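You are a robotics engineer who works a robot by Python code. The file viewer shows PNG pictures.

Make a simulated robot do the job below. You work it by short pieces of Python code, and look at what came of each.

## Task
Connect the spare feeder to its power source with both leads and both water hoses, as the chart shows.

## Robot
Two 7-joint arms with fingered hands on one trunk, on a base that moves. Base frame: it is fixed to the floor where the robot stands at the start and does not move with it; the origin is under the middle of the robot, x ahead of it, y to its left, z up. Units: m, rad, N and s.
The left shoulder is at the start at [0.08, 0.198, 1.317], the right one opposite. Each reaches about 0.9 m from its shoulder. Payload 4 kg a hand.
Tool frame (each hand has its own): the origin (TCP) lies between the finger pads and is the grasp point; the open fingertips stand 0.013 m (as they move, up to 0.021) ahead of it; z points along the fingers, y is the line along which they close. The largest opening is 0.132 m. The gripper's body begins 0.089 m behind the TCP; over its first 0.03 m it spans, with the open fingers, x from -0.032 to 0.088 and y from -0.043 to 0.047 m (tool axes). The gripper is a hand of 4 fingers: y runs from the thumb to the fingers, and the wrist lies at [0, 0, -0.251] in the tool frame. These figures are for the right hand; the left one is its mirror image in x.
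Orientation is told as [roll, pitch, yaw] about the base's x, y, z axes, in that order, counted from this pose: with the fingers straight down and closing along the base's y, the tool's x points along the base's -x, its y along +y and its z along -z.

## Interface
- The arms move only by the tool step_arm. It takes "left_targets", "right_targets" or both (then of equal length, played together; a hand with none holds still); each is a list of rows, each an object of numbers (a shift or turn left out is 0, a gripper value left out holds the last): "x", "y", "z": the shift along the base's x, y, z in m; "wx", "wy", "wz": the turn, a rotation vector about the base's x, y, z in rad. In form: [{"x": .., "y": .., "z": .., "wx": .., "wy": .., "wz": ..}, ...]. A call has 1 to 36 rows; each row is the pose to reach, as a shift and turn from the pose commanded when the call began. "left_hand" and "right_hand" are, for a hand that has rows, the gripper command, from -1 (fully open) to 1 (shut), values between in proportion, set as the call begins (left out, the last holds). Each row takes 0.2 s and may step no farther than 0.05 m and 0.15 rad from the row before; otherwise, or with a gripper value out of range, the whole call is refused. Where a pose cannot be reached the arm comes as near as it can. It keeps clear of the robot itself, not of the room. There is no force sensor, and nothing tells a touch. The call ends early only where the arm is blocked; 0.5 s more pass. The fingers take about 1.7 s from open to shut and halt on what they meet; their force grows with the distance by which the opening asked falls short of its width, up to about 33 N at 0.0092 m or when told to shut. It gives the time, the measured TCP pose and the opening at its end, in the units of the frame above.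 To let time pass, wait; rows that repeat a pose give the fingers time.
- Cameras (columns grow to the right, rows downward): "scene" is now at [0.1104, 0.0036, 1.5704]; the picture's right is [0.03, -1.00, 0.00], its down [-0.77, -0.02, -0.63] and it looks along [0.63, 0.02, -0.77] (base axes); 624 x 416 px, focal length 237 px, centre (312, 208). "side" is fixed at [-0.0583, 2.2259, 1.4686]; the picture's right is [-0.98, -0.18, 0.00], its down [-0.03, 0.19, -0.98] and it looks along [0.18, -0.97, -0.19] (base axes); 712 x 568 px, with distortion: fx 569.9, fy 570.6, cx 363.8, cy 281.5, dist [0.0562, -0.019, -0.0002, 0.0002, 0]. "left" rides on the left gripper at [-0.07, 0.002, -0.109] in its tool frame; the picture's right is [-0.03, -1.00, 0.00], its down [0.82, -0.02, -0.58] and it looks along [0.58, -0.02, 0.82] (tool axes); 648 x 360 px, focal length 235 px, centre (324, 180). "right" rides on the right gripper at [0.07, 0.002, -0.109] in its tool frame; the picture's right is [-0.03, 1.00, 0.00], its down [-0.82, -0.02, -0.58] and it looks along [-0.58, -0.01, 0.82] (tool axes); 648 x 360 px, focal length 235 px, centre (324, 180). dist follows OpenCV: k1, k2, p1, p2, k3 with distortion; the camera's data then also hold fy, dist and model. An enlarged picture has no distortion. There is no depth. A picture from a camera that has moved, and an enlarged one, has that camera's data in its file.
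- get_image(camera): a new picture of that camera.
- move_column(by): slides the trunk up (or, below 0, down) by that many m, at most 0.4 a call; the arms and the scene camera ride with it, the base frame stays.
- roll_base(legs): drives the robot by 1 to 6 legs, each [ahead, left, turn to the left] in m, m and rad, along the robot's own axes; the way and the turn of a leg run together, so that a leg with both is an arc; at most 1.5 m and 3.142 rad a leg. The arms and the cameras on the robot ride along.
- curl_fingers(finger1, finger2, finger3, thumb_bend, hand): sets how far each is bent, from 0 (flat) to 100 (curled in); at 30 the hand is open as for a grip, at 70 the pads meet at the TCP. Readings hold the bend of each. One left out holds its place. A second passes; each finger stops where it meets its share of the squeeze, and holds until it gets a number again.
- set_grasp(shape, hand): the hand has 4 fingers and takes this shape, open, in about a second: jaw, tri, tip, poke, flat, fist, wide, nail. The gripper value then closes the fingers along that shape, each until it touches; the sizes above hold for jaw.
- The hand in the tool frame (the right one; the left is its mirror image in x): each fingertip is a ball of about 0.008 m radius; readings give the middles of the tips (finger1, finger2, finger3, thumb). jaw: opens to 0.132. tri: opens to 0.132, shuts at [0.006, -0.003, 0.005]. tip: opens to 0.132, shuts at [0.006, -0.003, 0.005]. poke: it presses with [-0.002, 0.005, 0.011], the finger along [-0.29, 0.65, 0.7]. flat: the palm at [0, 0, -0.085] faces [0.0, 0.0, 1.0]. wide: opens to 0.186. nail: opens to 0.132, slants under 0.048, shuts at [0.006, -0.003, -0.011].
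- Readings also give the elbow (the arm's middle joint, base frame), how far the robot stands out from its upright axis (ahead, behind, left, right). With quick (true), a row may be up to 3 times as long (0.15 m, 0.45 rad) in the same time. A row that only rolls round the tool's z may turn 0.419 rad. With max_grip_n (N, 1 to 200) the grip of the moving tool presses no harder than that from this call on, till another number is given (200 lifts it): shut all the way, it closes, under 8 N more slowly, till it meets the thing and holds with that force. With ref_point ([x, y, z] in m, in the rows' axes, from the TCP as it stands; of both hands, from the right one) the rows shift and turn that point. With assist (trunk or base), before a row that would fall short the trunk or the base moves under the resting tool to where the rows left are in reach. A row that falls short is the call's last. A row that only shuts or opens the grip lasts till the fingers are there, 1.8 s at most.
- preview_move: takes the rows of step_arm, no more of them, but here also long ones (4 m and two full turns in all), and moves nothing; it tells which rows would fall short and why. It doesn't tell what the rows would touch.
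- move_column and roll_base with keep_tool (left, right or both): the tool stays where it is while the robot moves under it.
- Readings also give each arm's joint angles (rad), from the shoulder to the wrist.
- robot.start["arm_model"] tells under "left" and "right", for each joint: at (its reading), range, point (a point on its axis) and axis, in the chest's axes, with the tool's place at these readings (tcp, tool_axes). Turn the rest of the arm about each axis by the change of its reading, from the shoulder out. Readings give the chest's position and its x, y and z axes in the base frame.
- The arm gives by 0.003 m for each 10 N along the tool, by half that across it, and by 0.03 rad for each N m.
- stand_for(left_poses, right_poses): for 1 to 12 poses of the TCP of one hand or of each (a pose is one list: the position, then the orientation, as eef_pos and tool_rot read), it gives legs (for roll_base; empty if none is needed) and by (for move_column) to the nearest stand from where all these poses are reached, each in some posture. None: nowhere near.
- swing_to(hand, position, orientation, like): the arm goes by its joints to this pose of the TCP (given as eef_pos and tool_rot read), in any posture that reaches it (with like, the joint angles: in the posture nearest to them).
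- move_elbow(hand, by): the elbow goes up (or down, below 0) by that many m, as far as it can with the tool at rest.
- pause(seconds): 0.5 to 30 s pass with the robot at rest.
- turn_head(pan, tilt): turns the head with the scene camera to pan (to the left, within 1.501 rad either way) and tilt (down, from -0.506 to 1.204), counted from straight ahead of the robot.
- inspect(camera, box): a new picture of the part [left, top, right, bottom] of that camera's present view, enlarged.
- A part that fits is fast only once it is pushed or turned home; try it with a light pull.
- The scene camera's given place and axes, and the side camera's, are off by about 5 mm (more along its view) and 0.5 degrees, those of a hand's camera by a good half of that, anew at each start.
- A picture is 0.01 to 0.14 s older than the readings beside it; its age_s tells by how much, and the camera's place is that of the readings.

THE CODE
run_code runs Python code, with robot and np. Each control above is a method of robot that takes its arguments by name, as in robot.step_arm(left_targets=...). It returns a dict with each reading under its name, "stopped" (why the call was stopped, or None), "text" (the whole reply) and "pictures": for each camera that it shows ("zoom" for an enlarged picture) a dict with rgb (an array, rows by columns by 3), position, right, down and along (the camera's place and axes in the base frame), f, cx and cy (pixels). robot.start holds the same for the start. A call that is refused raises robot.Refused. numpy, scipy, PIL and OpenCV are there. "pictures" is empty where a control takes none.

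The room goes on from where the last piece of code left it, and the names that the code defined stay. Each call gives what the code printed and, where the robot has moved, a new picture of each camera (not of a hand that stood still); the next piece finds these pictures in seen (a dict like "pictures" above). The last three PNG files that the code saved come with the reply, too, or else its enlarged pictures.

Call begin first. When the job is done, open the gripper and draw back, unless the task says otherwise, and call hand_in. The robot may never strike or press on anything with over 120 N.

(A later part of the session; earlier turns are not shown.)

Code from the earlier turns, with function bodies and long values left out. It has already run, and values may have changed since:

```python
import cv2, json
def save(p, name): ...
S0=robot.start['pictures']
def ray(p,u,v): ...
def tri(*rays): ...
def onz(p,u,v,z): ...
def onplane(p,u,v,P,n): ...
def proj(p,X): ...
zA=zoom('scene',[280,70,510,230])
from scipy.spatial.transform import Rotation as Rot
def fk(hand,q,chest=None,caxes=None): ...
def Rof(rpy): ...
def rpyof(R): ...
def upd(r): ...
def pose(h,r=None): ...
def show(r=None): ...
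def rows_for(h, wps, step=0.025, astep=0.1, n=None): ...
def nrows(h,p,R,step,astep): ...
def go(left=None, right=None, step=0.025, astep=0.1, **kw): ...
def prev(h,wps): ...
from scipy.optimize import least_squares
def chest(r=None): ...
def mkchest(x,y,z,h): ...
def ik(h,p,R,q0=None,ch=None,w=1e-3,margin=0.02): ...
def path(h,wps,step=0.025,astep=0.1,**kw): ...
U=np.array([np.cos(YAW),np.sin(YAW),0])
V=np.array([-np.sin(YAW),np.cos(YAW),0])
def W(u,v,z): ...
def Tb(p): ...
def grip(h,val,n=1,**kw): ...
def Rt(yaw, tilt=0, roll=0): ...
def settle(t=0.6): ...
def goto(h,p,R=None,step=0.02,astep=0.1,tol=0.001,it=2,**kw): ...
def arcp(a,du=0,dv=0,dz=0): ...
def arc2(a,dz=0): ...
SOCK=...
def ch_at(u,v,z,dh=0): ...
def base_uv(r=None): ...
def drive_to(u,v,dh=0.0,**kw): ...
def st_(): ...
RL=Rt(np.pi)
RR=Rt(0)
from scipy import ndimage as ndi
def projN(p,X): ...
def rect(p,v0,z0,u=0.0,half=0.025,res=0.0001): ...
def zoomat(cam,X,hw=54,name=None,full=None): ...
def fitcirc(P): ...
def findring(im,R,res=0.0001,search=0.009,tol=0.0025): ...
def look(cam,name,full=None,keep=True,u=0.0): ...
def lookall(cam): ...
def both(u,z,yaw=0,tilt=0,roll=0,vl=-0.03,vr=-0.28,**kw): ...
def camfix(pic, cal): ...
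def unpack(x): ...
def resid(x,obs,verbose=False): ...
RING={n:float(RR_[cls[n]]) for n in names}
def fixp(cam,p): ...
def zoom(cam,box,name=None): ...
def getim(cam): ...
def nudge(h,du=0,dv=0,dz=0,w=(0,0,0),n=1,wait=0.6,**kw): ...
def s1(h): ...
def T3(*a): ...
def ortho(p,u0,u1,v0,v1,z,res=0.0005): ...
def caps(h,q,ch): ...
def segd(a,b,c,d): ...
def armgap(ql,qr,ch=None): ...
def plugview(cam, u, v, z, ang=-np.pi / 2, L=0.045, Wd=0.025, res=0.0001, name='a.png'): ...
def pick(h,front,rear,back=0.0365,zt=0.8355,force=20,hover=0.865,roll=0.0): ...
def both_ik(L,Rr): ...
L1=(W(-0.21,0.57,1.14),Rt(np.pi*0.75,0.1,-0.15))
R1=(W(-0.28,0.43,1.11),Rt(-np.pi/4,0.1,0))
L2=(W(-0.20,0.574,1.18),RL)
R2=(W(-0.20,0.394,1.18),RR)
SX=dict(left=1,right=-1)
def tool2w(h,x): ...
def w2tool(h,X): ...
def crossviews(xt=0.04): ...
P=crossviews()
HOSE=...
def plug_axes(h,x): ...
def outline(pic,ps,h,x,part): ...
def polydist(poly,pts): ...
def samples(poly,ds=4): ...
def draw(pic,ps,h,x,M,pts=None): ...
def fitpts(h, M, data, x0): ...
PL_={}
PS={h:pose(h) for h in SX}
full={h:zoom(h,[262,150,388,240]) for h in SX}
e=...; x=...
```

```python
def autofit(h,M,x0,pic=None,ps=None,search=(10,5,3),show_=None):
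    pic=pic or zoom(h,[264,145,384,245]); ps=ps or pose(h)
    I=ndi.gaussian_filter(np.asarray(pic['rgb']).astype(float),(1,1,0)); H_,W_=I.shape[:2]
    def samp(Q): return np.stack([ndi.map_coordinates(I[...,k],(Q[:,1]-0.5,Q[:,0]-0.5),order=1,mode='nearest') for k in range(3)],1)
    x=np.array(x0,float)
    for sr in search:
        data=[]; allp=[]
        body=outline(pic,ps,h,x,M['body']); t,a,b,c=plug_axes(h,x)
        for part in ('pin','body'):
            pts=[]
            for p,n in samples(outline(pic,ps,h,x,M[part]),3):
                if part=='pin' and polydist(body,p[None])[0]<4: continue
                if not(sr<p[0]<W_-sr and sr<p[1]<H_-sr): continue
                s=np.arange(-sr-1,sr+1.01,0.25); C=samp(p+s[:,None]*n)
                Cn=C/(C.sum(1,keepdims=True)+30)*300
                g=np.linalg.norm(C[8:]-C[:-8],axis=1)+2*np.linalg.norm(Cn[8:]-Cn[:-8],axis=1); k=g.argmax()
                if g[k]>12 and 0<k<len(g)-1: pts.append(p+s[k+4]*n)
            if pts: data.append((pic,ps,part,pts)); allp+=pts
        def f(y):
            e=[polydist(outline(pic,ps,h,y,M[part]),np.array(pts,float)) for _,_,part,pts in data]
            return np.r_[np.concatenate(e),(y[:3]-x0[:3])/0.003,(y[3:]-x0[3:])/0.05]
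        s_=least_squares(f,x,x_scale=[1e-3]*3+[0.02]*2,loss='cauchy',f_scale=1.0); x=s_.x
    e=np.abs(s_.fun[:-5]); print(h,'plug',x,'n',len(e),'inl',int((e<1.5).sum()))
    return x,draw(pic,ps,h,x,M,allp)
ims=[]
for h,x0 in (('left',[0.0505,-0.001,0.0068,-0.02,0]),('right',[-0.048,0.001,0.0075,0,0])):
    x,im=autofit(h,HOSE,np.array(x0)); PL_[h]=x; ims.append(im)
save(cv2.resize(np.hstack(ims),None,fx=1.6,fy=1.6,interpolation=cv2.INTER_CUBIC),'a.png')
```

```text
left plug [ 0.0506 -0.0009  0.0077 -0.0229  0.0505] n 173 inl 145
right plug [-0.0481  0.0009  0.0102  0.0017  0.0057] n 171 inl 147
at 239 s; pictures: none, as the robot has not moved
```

View /workdir/runs/start0/a.png

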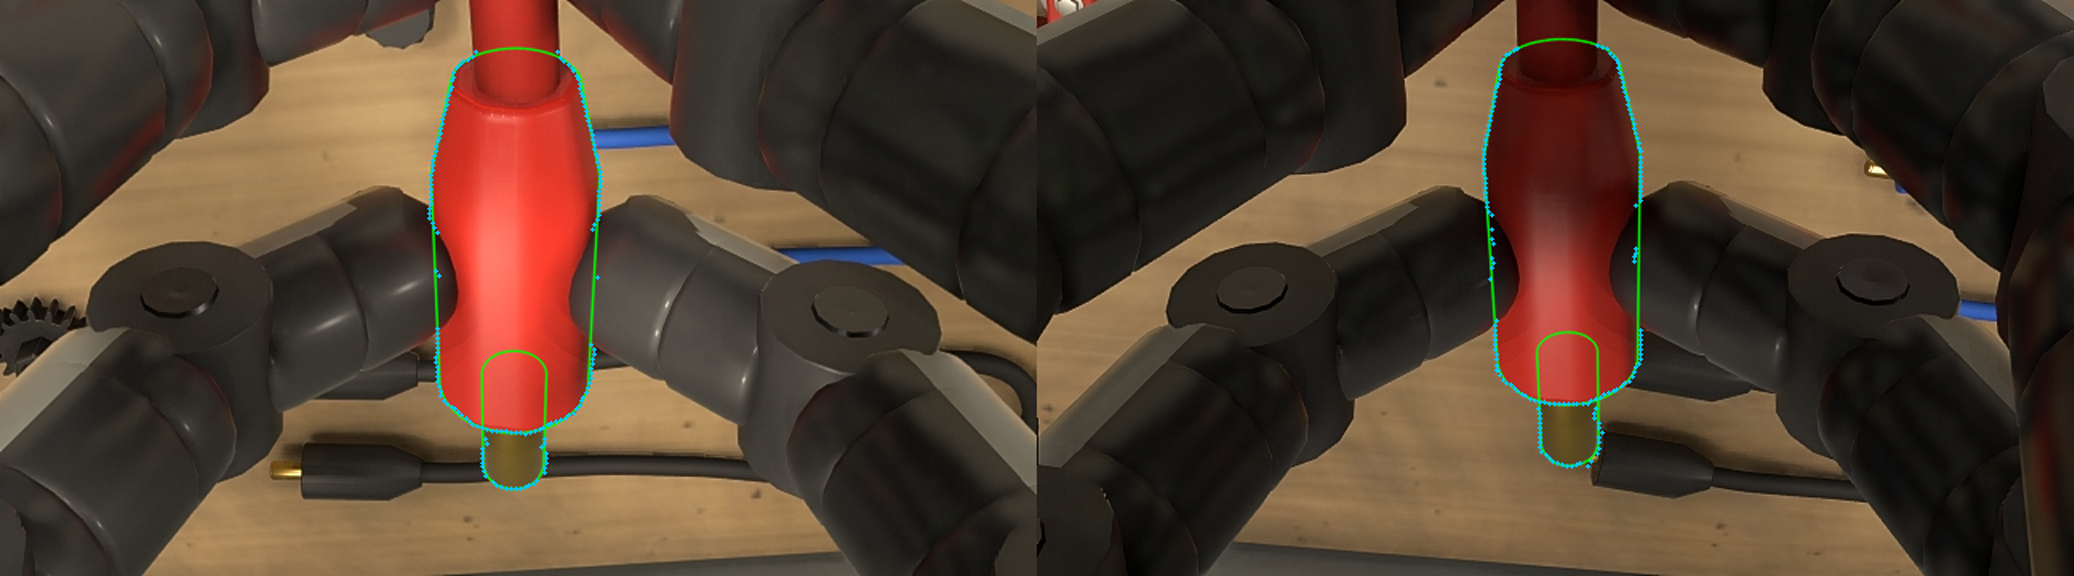

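```python
r=go(left=(W(-0.20,0.574,1.18),RL),right=(W(-0.20,0.394,1.18),RR),step=0.01,astep=0.05)
r=drive_to(-0.79,-0.25)
r=go(left=(W(-0.20,-0.25,1.18),RL),right=(W(-0.20,-0.43,1.18),RR),step=0.015)
r=drive_to(-0.68,-0.25)
st_()
zk=zoom('side',[170,200,350,360],'c.png')
```

```text
left off by [ 0.0009 -0.0019  0.0036] 0.008
right off by [-0.0005 -0.0013  0.0036] 0.004
base [-0.786  -0.2451 -0.006 ]
base [-0.6781 -0.2542  0.    ]
left uvz [-0.0914 -0.258   1.1799] rotvec(u,v,z) [ 0.    -0.003  0.007] w 0.0029 q [-0.38, 0.532, 1.143, 0.349, 1.979, 2.712, 0.798] elbow [-0.365 -0.15   1.335]
right uvz [-0.0883 -0.4375  1.1809] rotvec(u,v,z) [-0.001 -0.004  0.004] w 0.0023 q [-0.03, 0.349, 1.45, 0.204, 2.019, 2.667, 0.476] elbow [-0.384 -0.446  1.337]
base [-0.6781 -0.2542  0.    ] chest z 1.4226 t 266.9
at 267 s; pictures: scene, right, left, side, c.png
```

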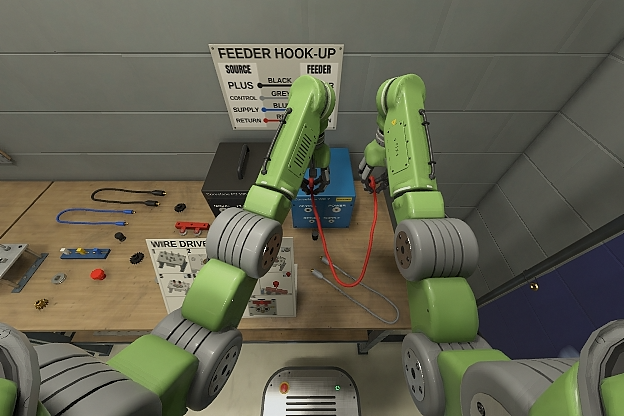

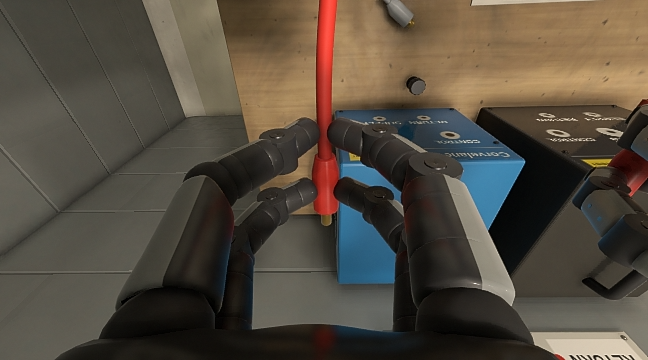

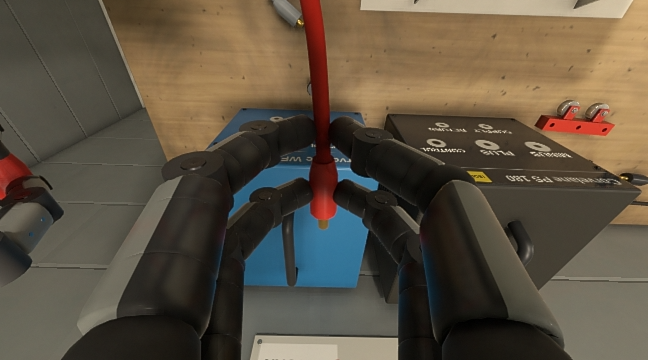

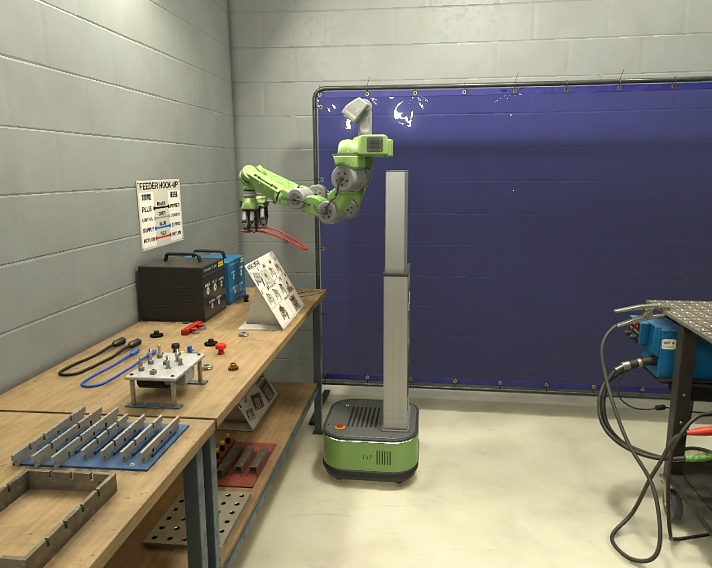

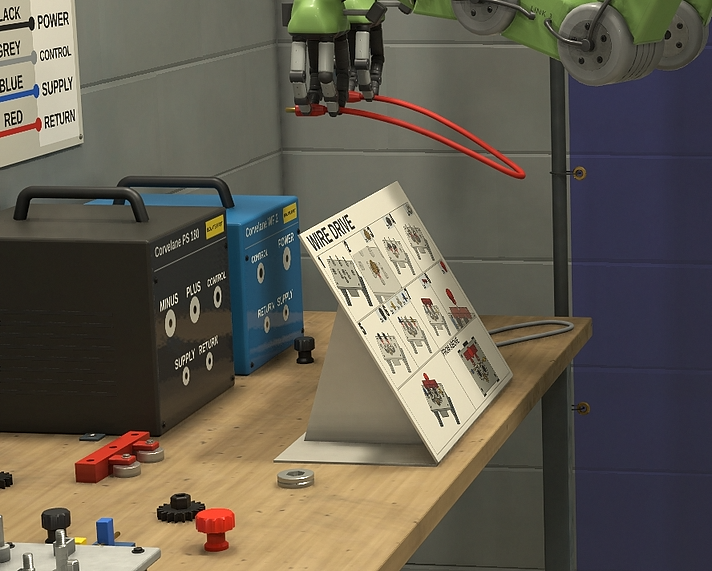

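```python
r=go(left=(W(-0.075,-0.255,0.955),RL),right=(W(-0.075,-0.43,0.955),RR),step=0.015)
r=go(left=(W(-0.07,-0.17,0.955),RL),right=(W(-0.075,-0.39,0.955),RR),step=0.01); r=settle(0.8)
st_()
zk=zoom('side',[190,215,330,345],'c.png')
zs=zoom('scene',[240,190,420,330],'b.png')
```

```text
right off by [ 0.0021  0.0025 -0.0013] 0.003
left uvz [-0.0691 -0.1703  0.9556] rotvec(u,v,z) [ 0.    -0.003  0.001] w 0.0029 q [-0.213, 0.421, 0.574, 0.693, 2.438, 2.073, 1.082] elbow [-0.375 -0.105  1.208]
right uvz [-0.0777 -0.3909  0.9549] rotvec(u,v,z) [-0.003  0.    -0.009] w 0.0023 q [-0.117, 0.291, 0.78, 0.602, 2.449, 2.054, 1.004] elbow [-0.385 -0.43   1.215]
base [-0.6781 -0.2542  0.    ] chest z 1.4235 t 274.7
at 275 s; pictures: scene, right, left, side, c.png, b.png
```

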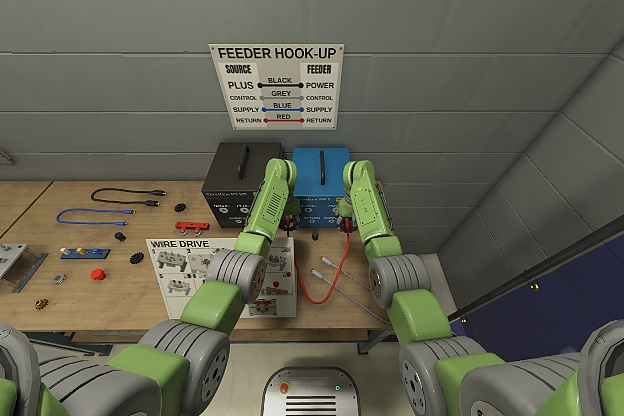

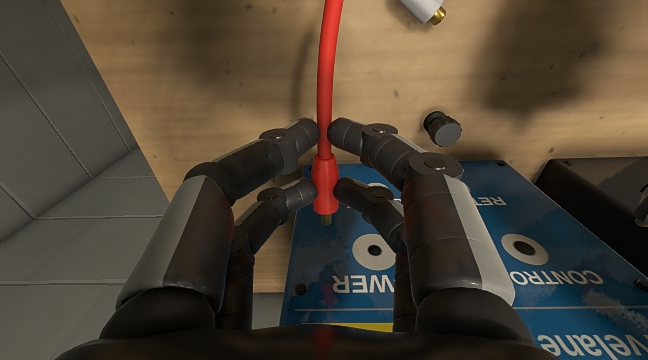

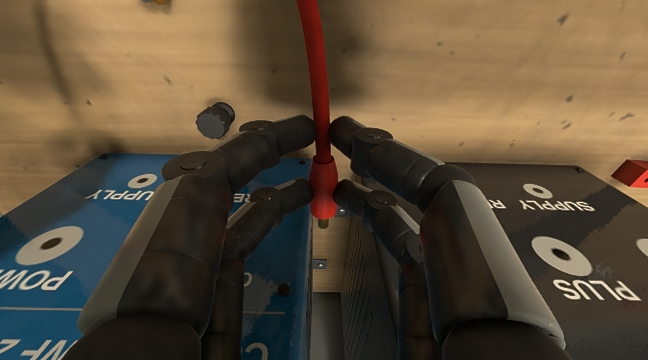

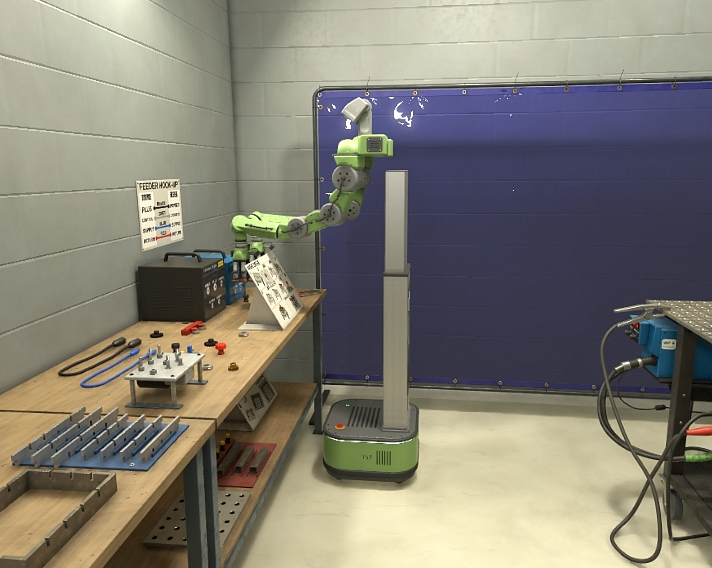

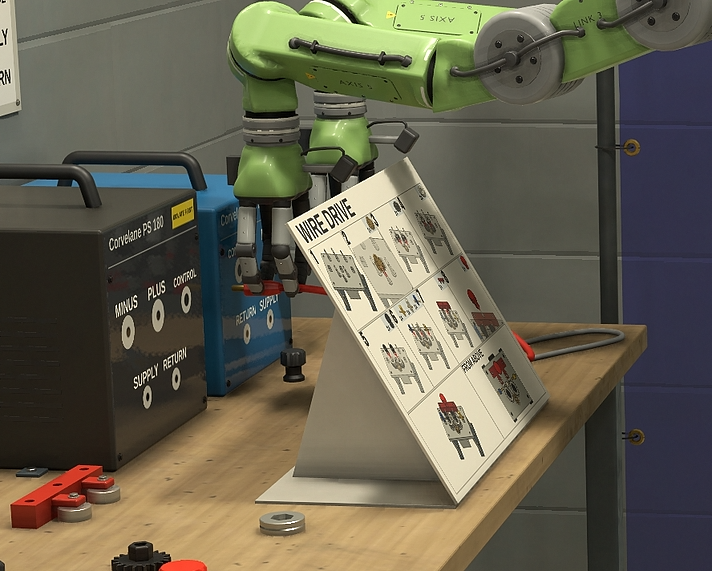

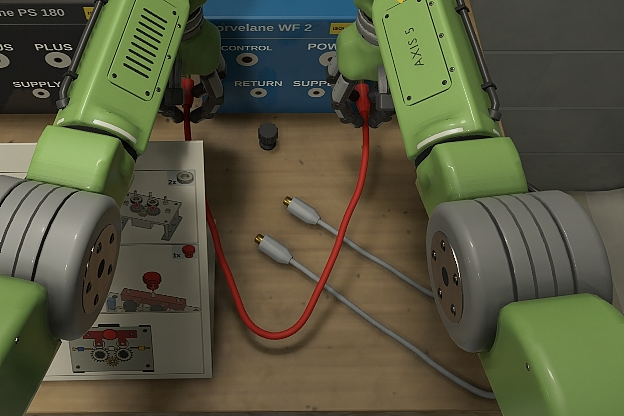

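```python
r=go(left=(W(-0.068,-0.16,0.93),RL),right=(W(-0.068,-0.37,0.93),RR),step=0.01)
r=drive_to(-0.663,-0.15,keep_tool='both'); st_()
r=go(left=(W(-0.066,-0.09,0.925),RL),right=(W(-0.066,-0.34,0.925),RR),step=0.007); r=settle(0.5)
r=go(left=(W(-0.066,-0.039,0.915),RL),right=(W(-0.066,-0.30,0.915),RR),step=0.007); r=settle(0.8)
st_()
zk=zoom('side',[190,215,330,345],'c.png')
zs=zoom('scene',[240,190,420,330],'b.png')
```

```text
base [-0.6607 -0.1484  0.001 ]
left uvz [-0.0664 -0.1591  0.9296] rotvec(u,v,z) [-0.004  0.008  0.004] w 0.0029 q [-0.382, 0.553, 0.398, 0.641, 2.517, 1.943, 1.323] elbow [-0.353 -0.045  1.211]
right uvz [-0.0663 -0.3689  0.9297] rotvec(u,v,z) [0.001 0.002 0.01 ] w 0.0022 q [0.045, 0.265, 0.742, 0.621, 2.485, 1.991, 0.862] elbow [-0.374 -0.356  1.2  ]
base [-0.6607 -0.1484  0.001 ] chest z 1.4224 t 279.8
right off by [-0.002   0.0023  0.0022] 0.001
left uvz [-0.066  -0.0382  0.9141] rotvec(u,v,z) [ 0.     0.002 -0.   ] w 0.003 q [-0.169, 0.367, 0.51, 0.752, 2.487, 1.991, 1.082] elbow [-0.374  0.012  1.187]
right uvz [-0.0676 -0.2978  0.917 ] rotvec(u,v,z) [ 0.001 -0.    -0.001] w 0.0022 q [-0.093, 0.295, 0.668, 0.637, 2.506, 1.951, 1.03] elbow [-0.377 -0.327  1.196]
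base [-0.6607 -0.1483  0.001 ] chest z 1.4222 t 285.5
at 285 s; pictures: scene, right, left, side, c.png, b.png
```

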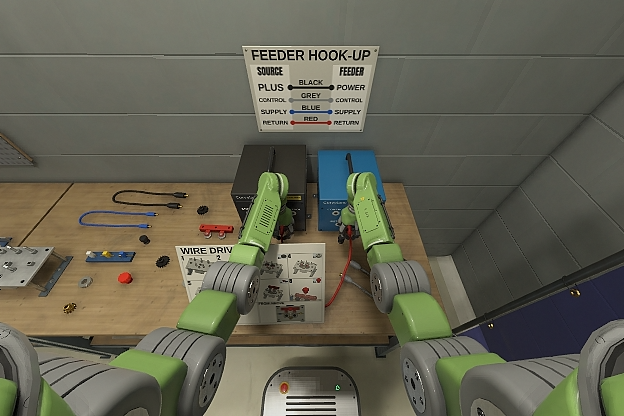

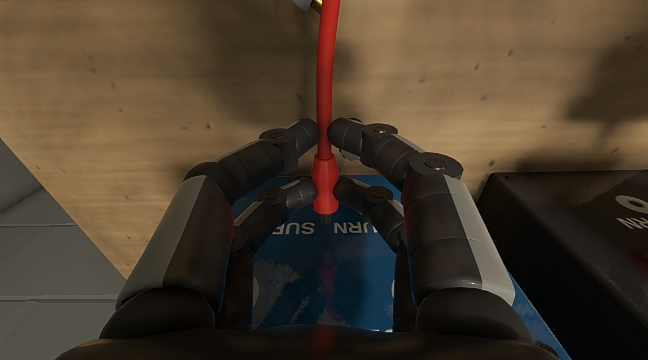

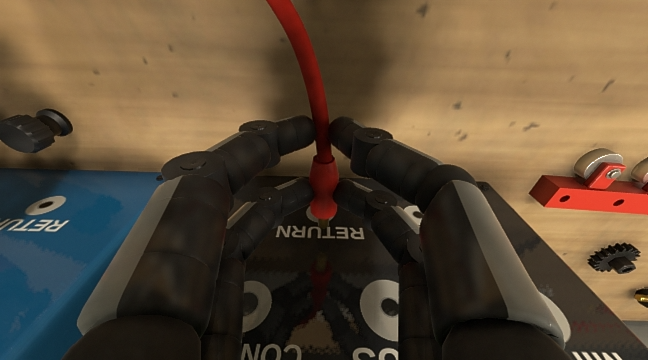

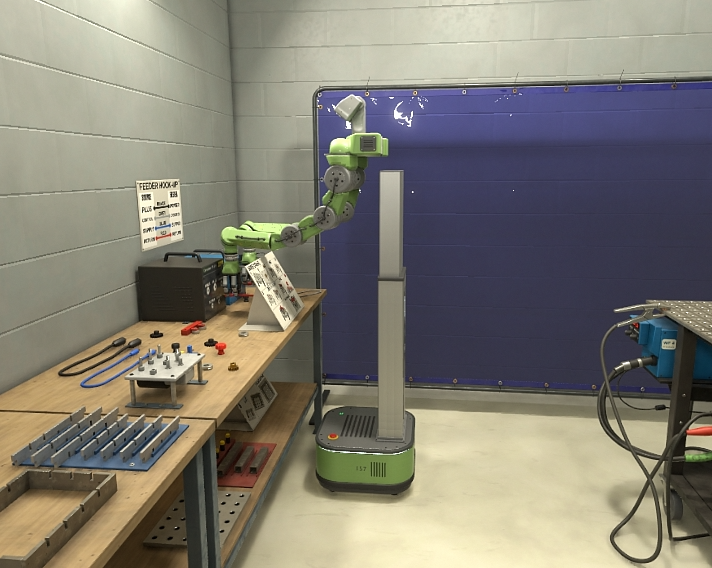

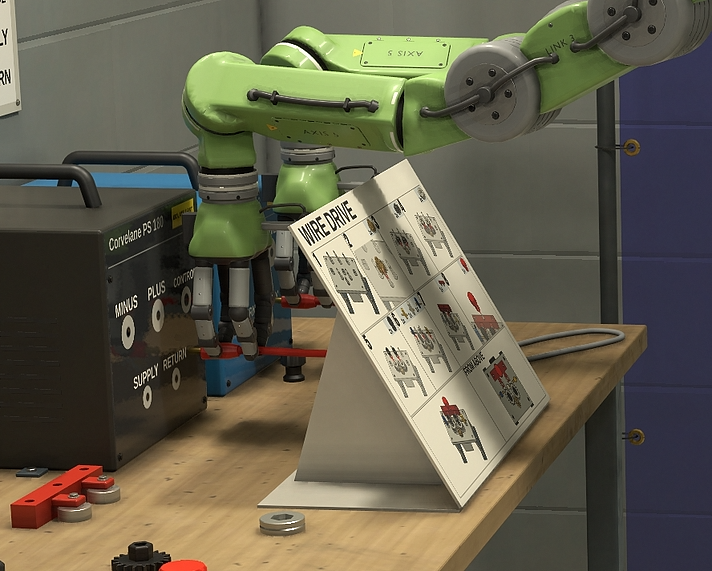

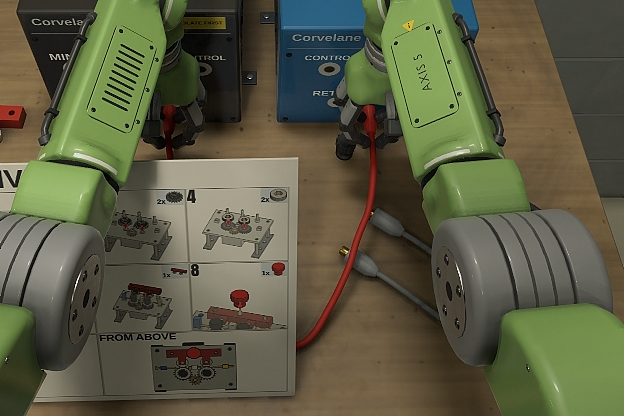

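```python
zs1=zoom('scene',[165,235,335,348],'a.png'); zs2=zoom('side',[225,290,315,345],'b.png')
```

```text
at 285 s; pictures: a.png, b.png
```

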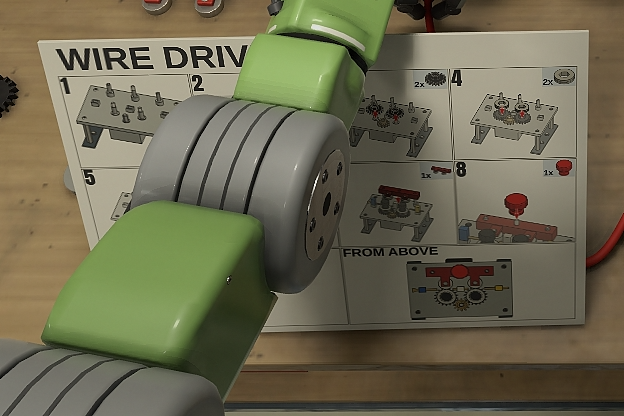

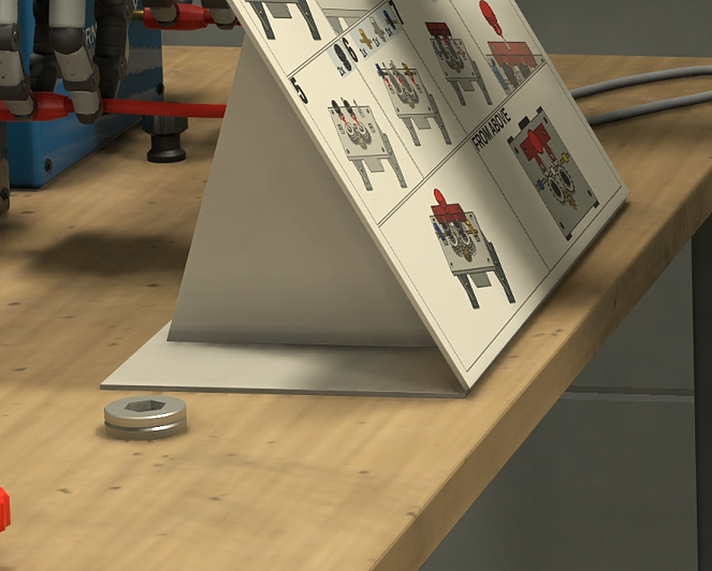

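```python
print('now TL',Tb(onz(zs1,39,43,1.085)),'TR',Tb(onz(zs1,588,33,1.085)),'BR',Tb(onz(zs1,584,324,0.824)),'edge',Tb(onz(zs1,500,364,0.8215)))
print('start TL',Tb(onz(zA,49,156,1.085)),'TR',Tb(onz(zA,346,150,1.085)),'BR',Tb(onz(zA,324,349,0.824)),'BL',Tb(onz(zA,58,358,0.824)))
r=upd(robot.move_elbow(hand='left',by=0.03)); r=upd(robot.move_elbow(hand='right',by=0.03))
def tipw(h): return Tb(tool2w(h,PL_[h][:3]))
def plugdir(h):
    a=pose(h)[1]@plug_axes(h,PL_[h])[1]; return np.array([a@U,a@V,a[2]])
def aimpose(h,name,gap,dv=0,dz=0,level=1.0,tilt=0.0):
    # hand pose that puts the pin tip at gap before the socket, plug axis along u
    R=Rt(np.pi if h=='left' else 0); a=R@plug_axes(h,PL_[h])[1]
    R=Rot.from_rotvec(-V*tilt).as_matrix()@Rot.from_rotvec(level*np.cross(a,U)).as_matrix()@R
    v,z=SOCK[name]; return W(-gap,v+dv,z+dz)-R@PL_[h][:3],R
x,im=autofit('left',HOSE,PL_['left']); save(im,'a.png')
p,R=aimpose('left','S_return',0.016)
r=goto('left',p,R,step=0.008); st_(); print(tipw('left'),plugdir('left'))
f,im,pz=look('left','S_return',full=getim('left'),keep=False); save(im,'b.png')
zk=zoomat('side',W(-0.01,*SOCK['S_return']),hw=30,name='c.png')
```

```text
now TL [-0.2235  0.234   1.085 ] TR [-0.2143 -0.1865  1.085 ] BR [-0.3645 -0.1893  0.824 ] edge [-0.3964 -0.1145  0.8215]
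start TL [-0.1508  0.2042  1.085 ] TR [-0.1498 -0.2149  1.085 ] BR [-0.2974 -0.2191  0.824 ] BL [-0.3017  0.2032  0.824 ]
left plug [ 0.05   -0.0017  0.0096 -0.0192  0.0648] n 172 inl 135
left off by [-0.     -0.     -0.0041] 0.004
left uvz [-0.0674 -0.0373  0.8794] rotvec(u,v,z) [ 0.005 -0.053 -0.02 ] w 0.0028 q [-0.176, 0.304, 0.6, 0.569, 2.609, 1.7, 1.208] elbow [-0.38   0.012  1.194]
right uvz [-0.0669 -0.2977  0.9181] rotvec(u,v,z) [ 0.001 -0.    -0.001] w 0.0022 q [-0.093, 0.274, 0.82, 0.414, 2.569, 1.824, 1.093] elbow [-0.372 -0.328  1.228]
base [-0.6607 -0.1483  0.001 ] chest z 1.4334 t 291.7
[-0.0164 -0.0374  0.8744] [1.     0.0028 0.0027]
left S_return v -0.0397 z 0.8753 r 0.0116 n 120
at 292 s; pictures: scene, left, side, a.png, b.png, c.png
```

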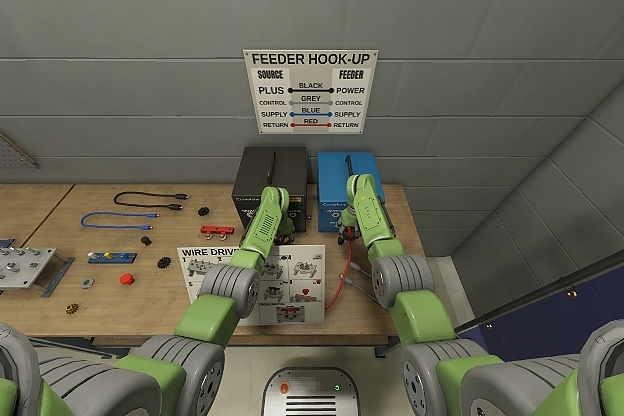

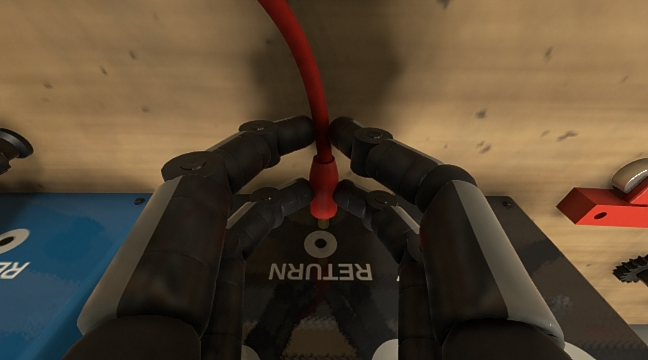

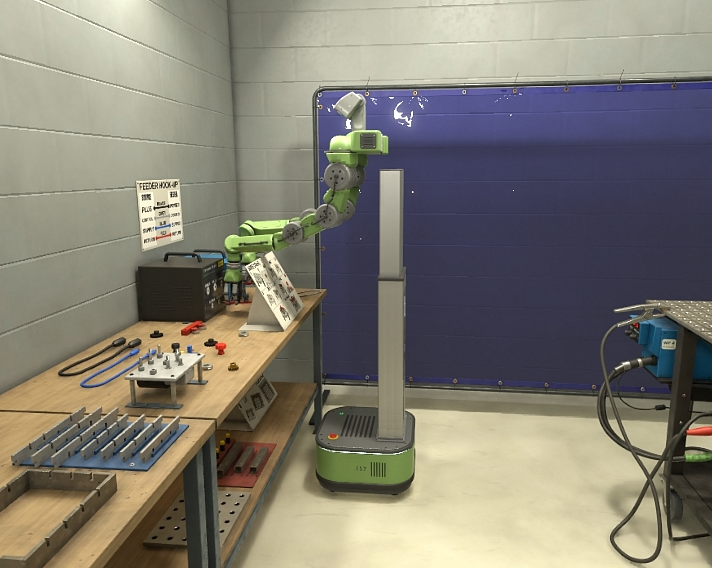

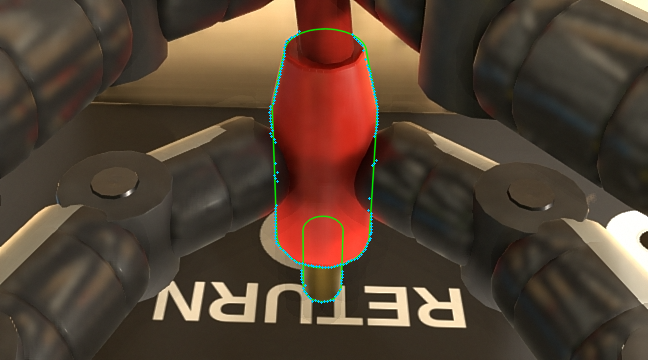

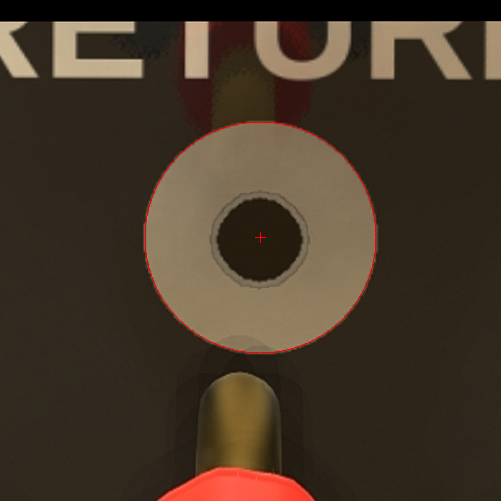

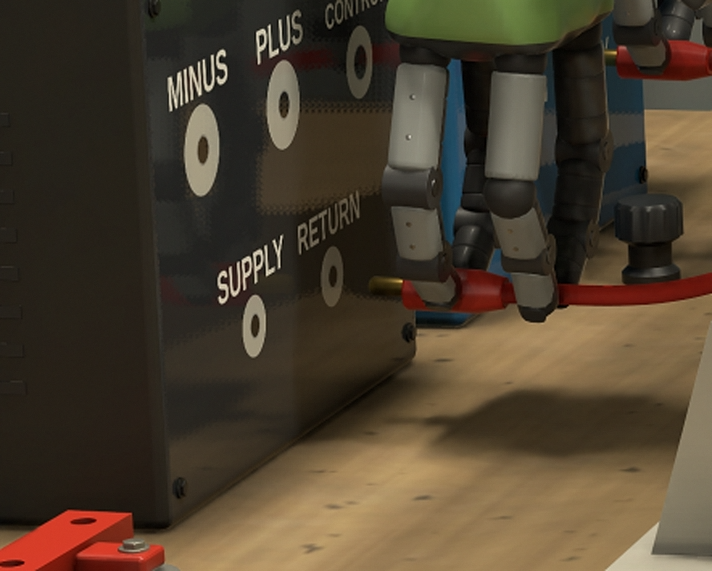

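```python
def edgepts(pic,ps,h,x,M,sr,I=None,parts=('pin','body'),thr=12):
    if I is None: I=ndi.gaussian_filter(np.asarray(pic['rgb']).astype(float),(1,1,0))
    H_,W_=I.shape[:2]
    def samp(Q): return np.stack([ndi.map_coordinates(I[...,k],(Q[:,1]-0.5,Q[:,0]-0.5),order=1,mode='nearest') for k in range(3)],1)
    body=outline(pic,ps,h,x,M['body']); out={}
    for part in parts:
        pts=[]
        for p,n in samples(outline(pic,ps,h,x,M[part]),3):
            if part=='pin' and polydist(body,p[None])[0]<4: continue
            if not(sr<p[0]<W_-sr and sr<p[1]<H_-sr): continue
            s=np.arange(-sr-1,sr+1.01,0.25); C=samp(p+s[:,None]*n); Cn=C/(C.sum(1,keepdims=True)+30)*300
            g=np.linalg.norm(C[8:]-C[:-8],axis=1)+2*np.linalg.norm(Cn[8:]-Cn[:-8],axis=1); k=g.argmax()
            if g[k]>thr and 0<k<len(g)-1: pts.append(p+s[k+4]*n)
        if pts: out[part]=np.array(pts)
    return out
def jointfit(h,M,x0,views,search=(8,5,3)):
    x=np.array(x0,float); x0=x.copy()
    for sr in search:
        E=[edgepts(pic,ps,h,x,M,sr) for pic,ps,w in views]
        def f(y):
            e=[w*polydist(outline(pic,ps,h,y,M[part]),pts) for (pic,ps,w),ee in zip(views,E) for part,pts in ee.items()]
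            return np.r_[np.concatenate(e),(y[:3]-x0[:3])/0.002,(y[3:]-x0[3:])/0.05]
        s_=least_squares(f,x,x_scale=[1e-3]*3+[0.02]*2,loss='cauchy',f_scale=1.0); x=s_.x
    return x,[draw(pic,ps,h,x,M,np.vstack(list(ee.values())) if ee else None) for (pic,ps,w),ee in zip(views,E)]
SIDEOFF={}
def sidepic(name,S,hw=30,learn=False):
    # side picture shifted so that the socket projects onto its ring
    pic=dict(zoomat('side',W(-0.015,*SOCK[name]),hw=hw,full=S0['side']))
    if name not in SIDEOFF or learn:
        best=None
        for dv in (-0.012,0,0.012,0.024):
            v0,z0=SOCK[name]; im=rect(pic,v0+dv,z0+0.005); f=findring(im,RING[name])
            if f and (best is None or f[2]>best[0]): best=(f[2],v0+dv-(f[0][0]-250)*1e-4,z0+0.005-(f[0][1]-250)*1e-4)
        print('side ring',best); SIDEOFF[name]=W(0,best[1],best[2])
    d=proj(pic,SIDEOFF[name])-proj(pic,S); pic['cx']+=d[0]; pic['cy']+=d[1]
    return pic
def crop(im,c,w=324,hh=180):
    x0=int(np.clip(c[0]-w//2,0,im.shape[1]-w)); y0=int(np.clip(c[1]-hh//2,0,im.shape[0]-hh))
    return cv2.resize(im[y0:y0+hh,x0:x0+w],None,fx=2,fy=2,interpolation=cv2.INTER_CUBIC)
SEEN={}
def measure(h,name,M,side=True,ring=True,name_='a.png',sw=1.5,upd_=True):
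    ps=pose(h); pic=zoom(h,[264,145,384,265])
    v0,z0=SOCK[name]; f=findring(rect(pic,v0,z0),RING[name],search=0.005) if ring else None
    if f and f[2]>45: SEEN[name]=(v0-(f[0][0]-250)*1e-4,z0-(f[0][1]-250)*1e-4); rs='r %.4f n %d'%f[1:]
    else: rs='ring not seen'
    v,z=SEEN.get(name,SOCK[name]); S=W(0,v,z); views=[(pic,ps,1.0)]
    if side: views.append((sidepic(name,S),ps,sw))
    x,ims=jointfit(h,M,PL_[h],views)
    if upd_: PL_[h]=x
    t=Tb(ps[0]+ps[1]@x[:3]); a=ps[1]@plug_axes(h,x)[1]
    print(h,name,'socket %.4f %.4f'%(v,z),rs,'| plug',x,'| tip u %.4f dv %.4f dz %.4f'%(t[0],t[1]-v,t[2]-z),'dir v %.3f z %.3f'%(a@V,a[2]))
    o=[ims[0]]
    if side:
        c=proj(views[1][0],S); cv2.drawMarker(ims[1],(int(c[0]),int(c[1])),(255,0,255),0,8); o.append(crop(ims[1],c+[70,0]))
    save(np.hstack(o),name_)
    return t[0],t[1]-v,t[2]-z,a@V,a[2]
m=measure('left','S_return',HOSE)
```

```text
side ring (81, np.float64(-0.03847387153287654), np.float64(0.8812069832590363))
left S_return socket -0.0397 0.8748 r 0.0116 n 120 | plug [ 0.0512 -0.0004  0.0101 -0.0179  0.0287] | tip u -0.0157 dv 0.0017 dz -0.0028 dir v -0.002 z 0.024
at 292 s; pictures: a.png
```

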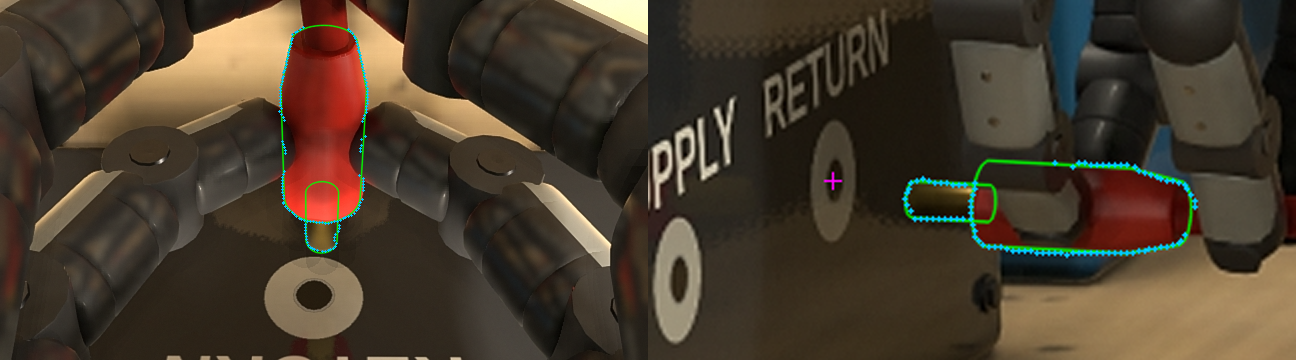

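```python
r=grip('left',1.0,max_grip_n=33)
def correct(h,m,gap,ang=True,n=None,wait=0.8,gain=1.0):
    du=-gap-m[0]; dv=-m[1]*gain; dz=-m[2]*gain
    w=np.array([0,m[4],-m[3]])*(1 if ang else 0)
    ref=pose(h)[1]@PL_[h][:3]
    n=n or int(max(2,np.ceil(np.linalg.norm([du,dv,dz])/0.003)))
    return nudge(h,du,dv,dz,w=w,n=n,wait=wait,ref_point=[float(t) for t in ref])
r=correct('left',m,0.005); s1('left')
m=measure('left','S_return',HOSE)
```

```text
left [-0.0573 -0.0399  0.8822] [ 0.005 -0.03  -0.019] w 0.0029 elb z 1.207 chest z 1.4334
left S_return socket -0.0380 0.8733 r 0.0116 n 108 | plug [ 0.0516 -0.0026  0.0106 -0.027   0.0233] | tip u -0.0053 dv -0.0003 dz -0.0001 dir v 0.008 z 0.007
at 294 s; pictures: scene, left, side, a.png
```

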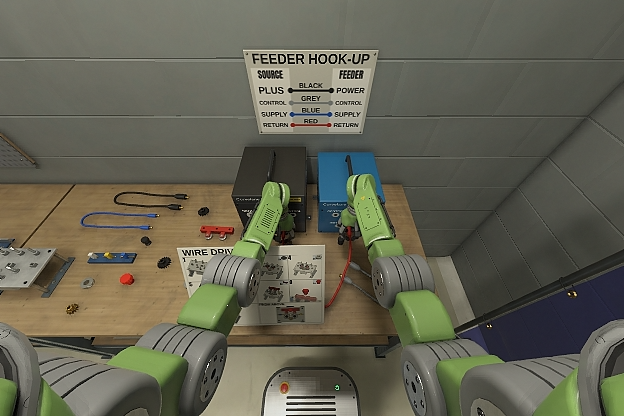

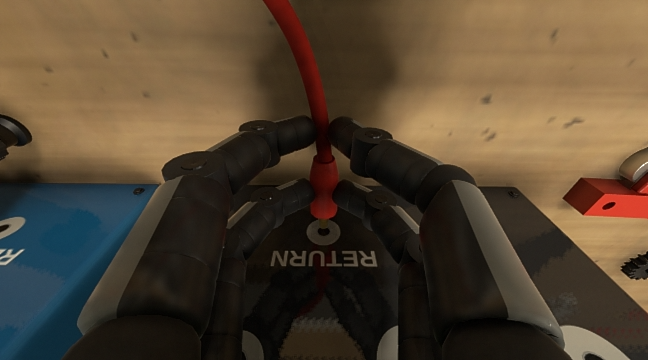

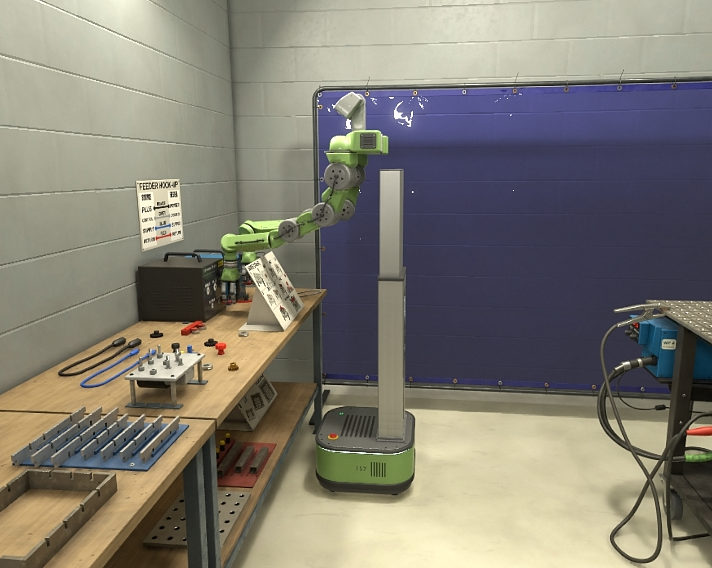

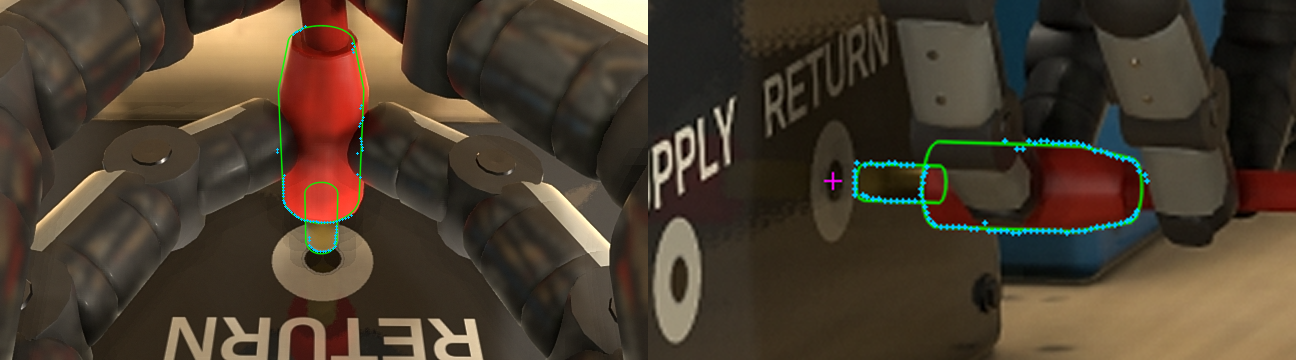

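```python
MOUNT={}
for h in SX:
    pic=fixp(h,S0[h]); p,R=pose(h,robot.start); C=np.array([pic['right'],pic['down'],pic['along']]).T
    MOUNT[h]=(R.T@(pic['position']-p),R.T@C); print(MOUNT[h])
def pose_of(h,pic):
    C=np.array([pic['right'],pic['down'],pic['along']]).T; R=C@MOUNT[h][1].T
    return np.array(pic['position'])-R@MOUNT[h][0],R
def measure(h,name,M,side=True,ring=True,name_='a.png',sw=1.0,upd_=True,search=(8,5,3)):
    pic=zoom(h,[264,145,384,265]); ps=pose_of(h,pic)
    v0,z0=SOCK[name]; f=findring(rect(pic,v0,z0),RING[name],search=0.005) if ring else None
    if f and f[2]>40: SEEN[name]=(v0-(f[0][0]-250)*1e-4,z0-(f[0][1]-250)*1e-4); rs='r %.4f n %d'%f[1:]
    else: rs='ring not seen'
    v,z=SEEN.get(name,SOCK[name]); S=W(0,v,z); views=[(pic,ps,1.0)]
    if side: views.append((sidepic(name,S),ps,sw))
    x,ims=jointfit(h,M,PL_[h],views,search)
    if upd_: PL_[h]=x
    t=Tb(ps[0]+ps[1]@x[:3]); a=ps[1]@plug_axes(h,x)[1]
    print(h,name,'tcp',Tb(ps[0]),'socket %.4f %.4f'%(v,z),rs,'| plug',x,'| tip u %.4f dv %.4f dz %.4f'%(t[0],t[1]-v,t[2]-z),'dir v %.3f z %.3f'%(a@V,a[2]))
    o=[ims[0]]
    if side:
        c=proj(views[1][0],S); cv2.drawMarker(ims[1],(int(c[0]),int(c[1])),(255,0,255),0,8); o.append(crop(ims[1],c+[70,0]))
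    save(np.hstack(o),name_)
    return t[0],t[1]-v,t[2]-z,a@V,a[2]
PL_['left']=np.array([0.0512,-0.001,0.010,-0.02,0.03])
r=settle(1.0); s1('left')
m=measure('left','S_return',HOSE)
```

```text
(array([-0.0657,  0.0026, -0.1005]), array([[-0.0317,  0.8149,  0.5788],
       [-0.9995, -0.0244, -0.0203],
       [-0.0024, -0.5792,  0.8152]]))
(array([ 0.0698, -0.0003, -0.1079]), array([[-0.0246, -0.816 , -0.5774],
       [ 0.9997, -0.0186, -0.0161],
       [ 0.0023, -0.5776,  0.8163]]))
left [-0.0573 -0.0398  0.8822] [ 0.005 -0.03  -0.019] w 0.0029 elb z 1.207 chest z 1.4334
left S_return tcp [-0.0575 -0.038   0.8828] socket -0.0380 0.8733 r 0.0116 n 108 | plug [ 0.0517 -0.0006  0.011  -0.0129  0.0252] | tip u -0.0055 dv -0.0005 dz -0.0000 dir v -0.010 z 0.004
at 295 s; pictures: scene, side, a.png
```

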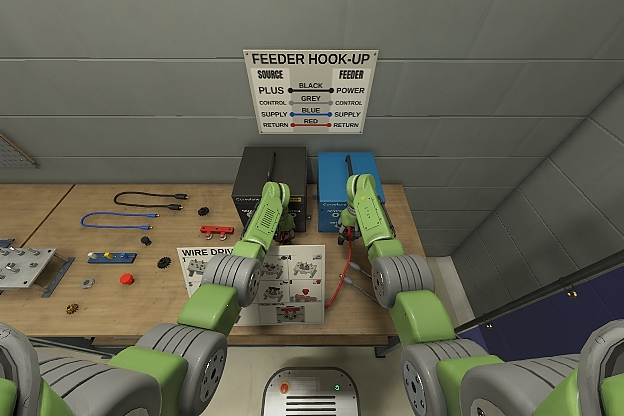

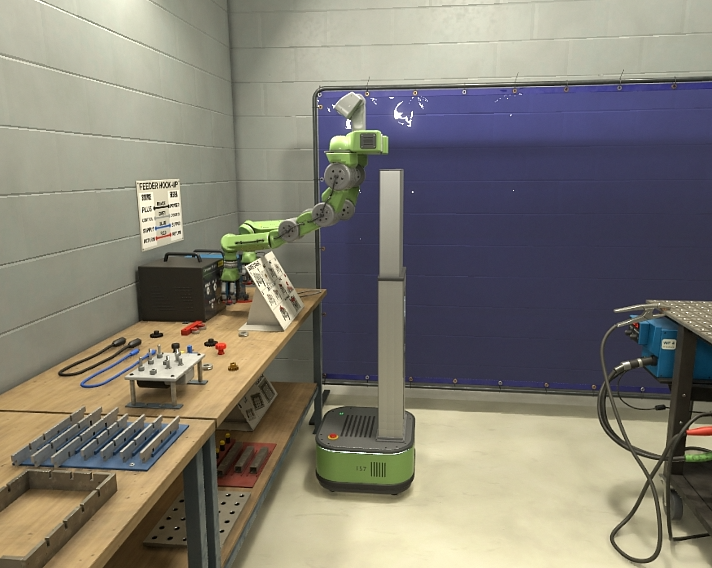

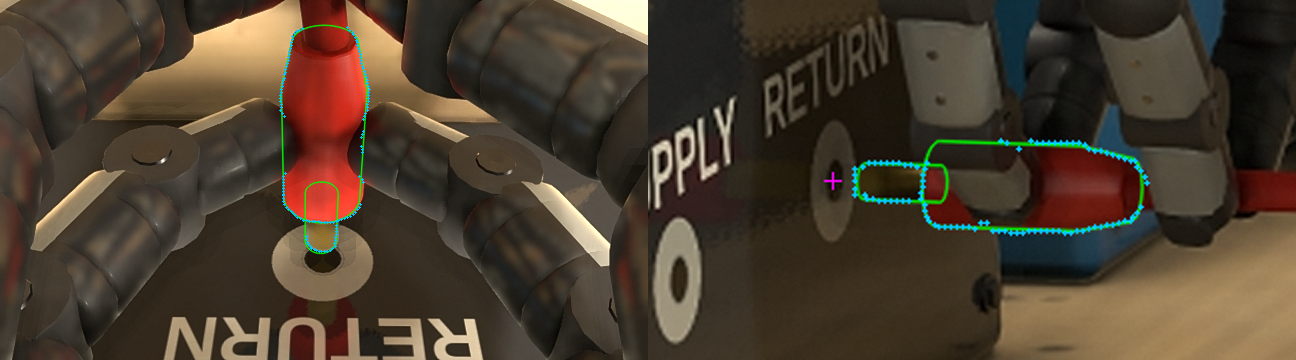

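```python
r=nudge('left',du=0.004,dv=0.0003,n=2,wait=0.8); s1('left')
m=measure('left','S_return',HOSE,name_='a.png',upd_=False)
if abs(m[1])<0.001 and abs(m[2])<0.001:
    r=nudge('left',du=0.005,n=3,wait=0.8); s1('left'); print(r['left_fingertips'])
    m=measure('left','S_return',HOSE,name_='b.png',upd_=False)
```

```text
left [-0.0545 -0.0402  0.8833] [ 0.005 -0.03  -0.019] w 0.0029 elb z 1.215 chest z 1.4334
left S_return tcp [-0.0535 -0.0394  0.8834] socket -0.0399 0.8748 r 0.0116 n 103 | plug [ 0.0512 -0.0009  0.0108 -0.0182  0.0278] | tip u -0.0019 dv 0.0004 dz -0.0006 dir v -0.003 z 0.003
left [-0.0488 -0.039   0.8831] [ 0.005 -0.03  -0.021] w 0.0029 elb z 1.216 chest z 1.4317
[[-0.0184, 0.0112, 0.0059], [0.0176, 0.0108, 0.0041], [0.0175, -0.0135, 0.0038], [-0.0181, -0.0095, 0.0057]]
left S_return tcp [-0.0476 -0.0384  0.8836] socket -0.0388 0.8747 r 0.0116 n 89 | plug [ 0.0511 -0.0008  0.0105 -0.0143  0.0209] | tip u 0.0038 dv -0.0000 dz 0.0000 dir v -0.010 z 0.009
at 299 s; pictures: scene, left, side, a.png, b.png
```

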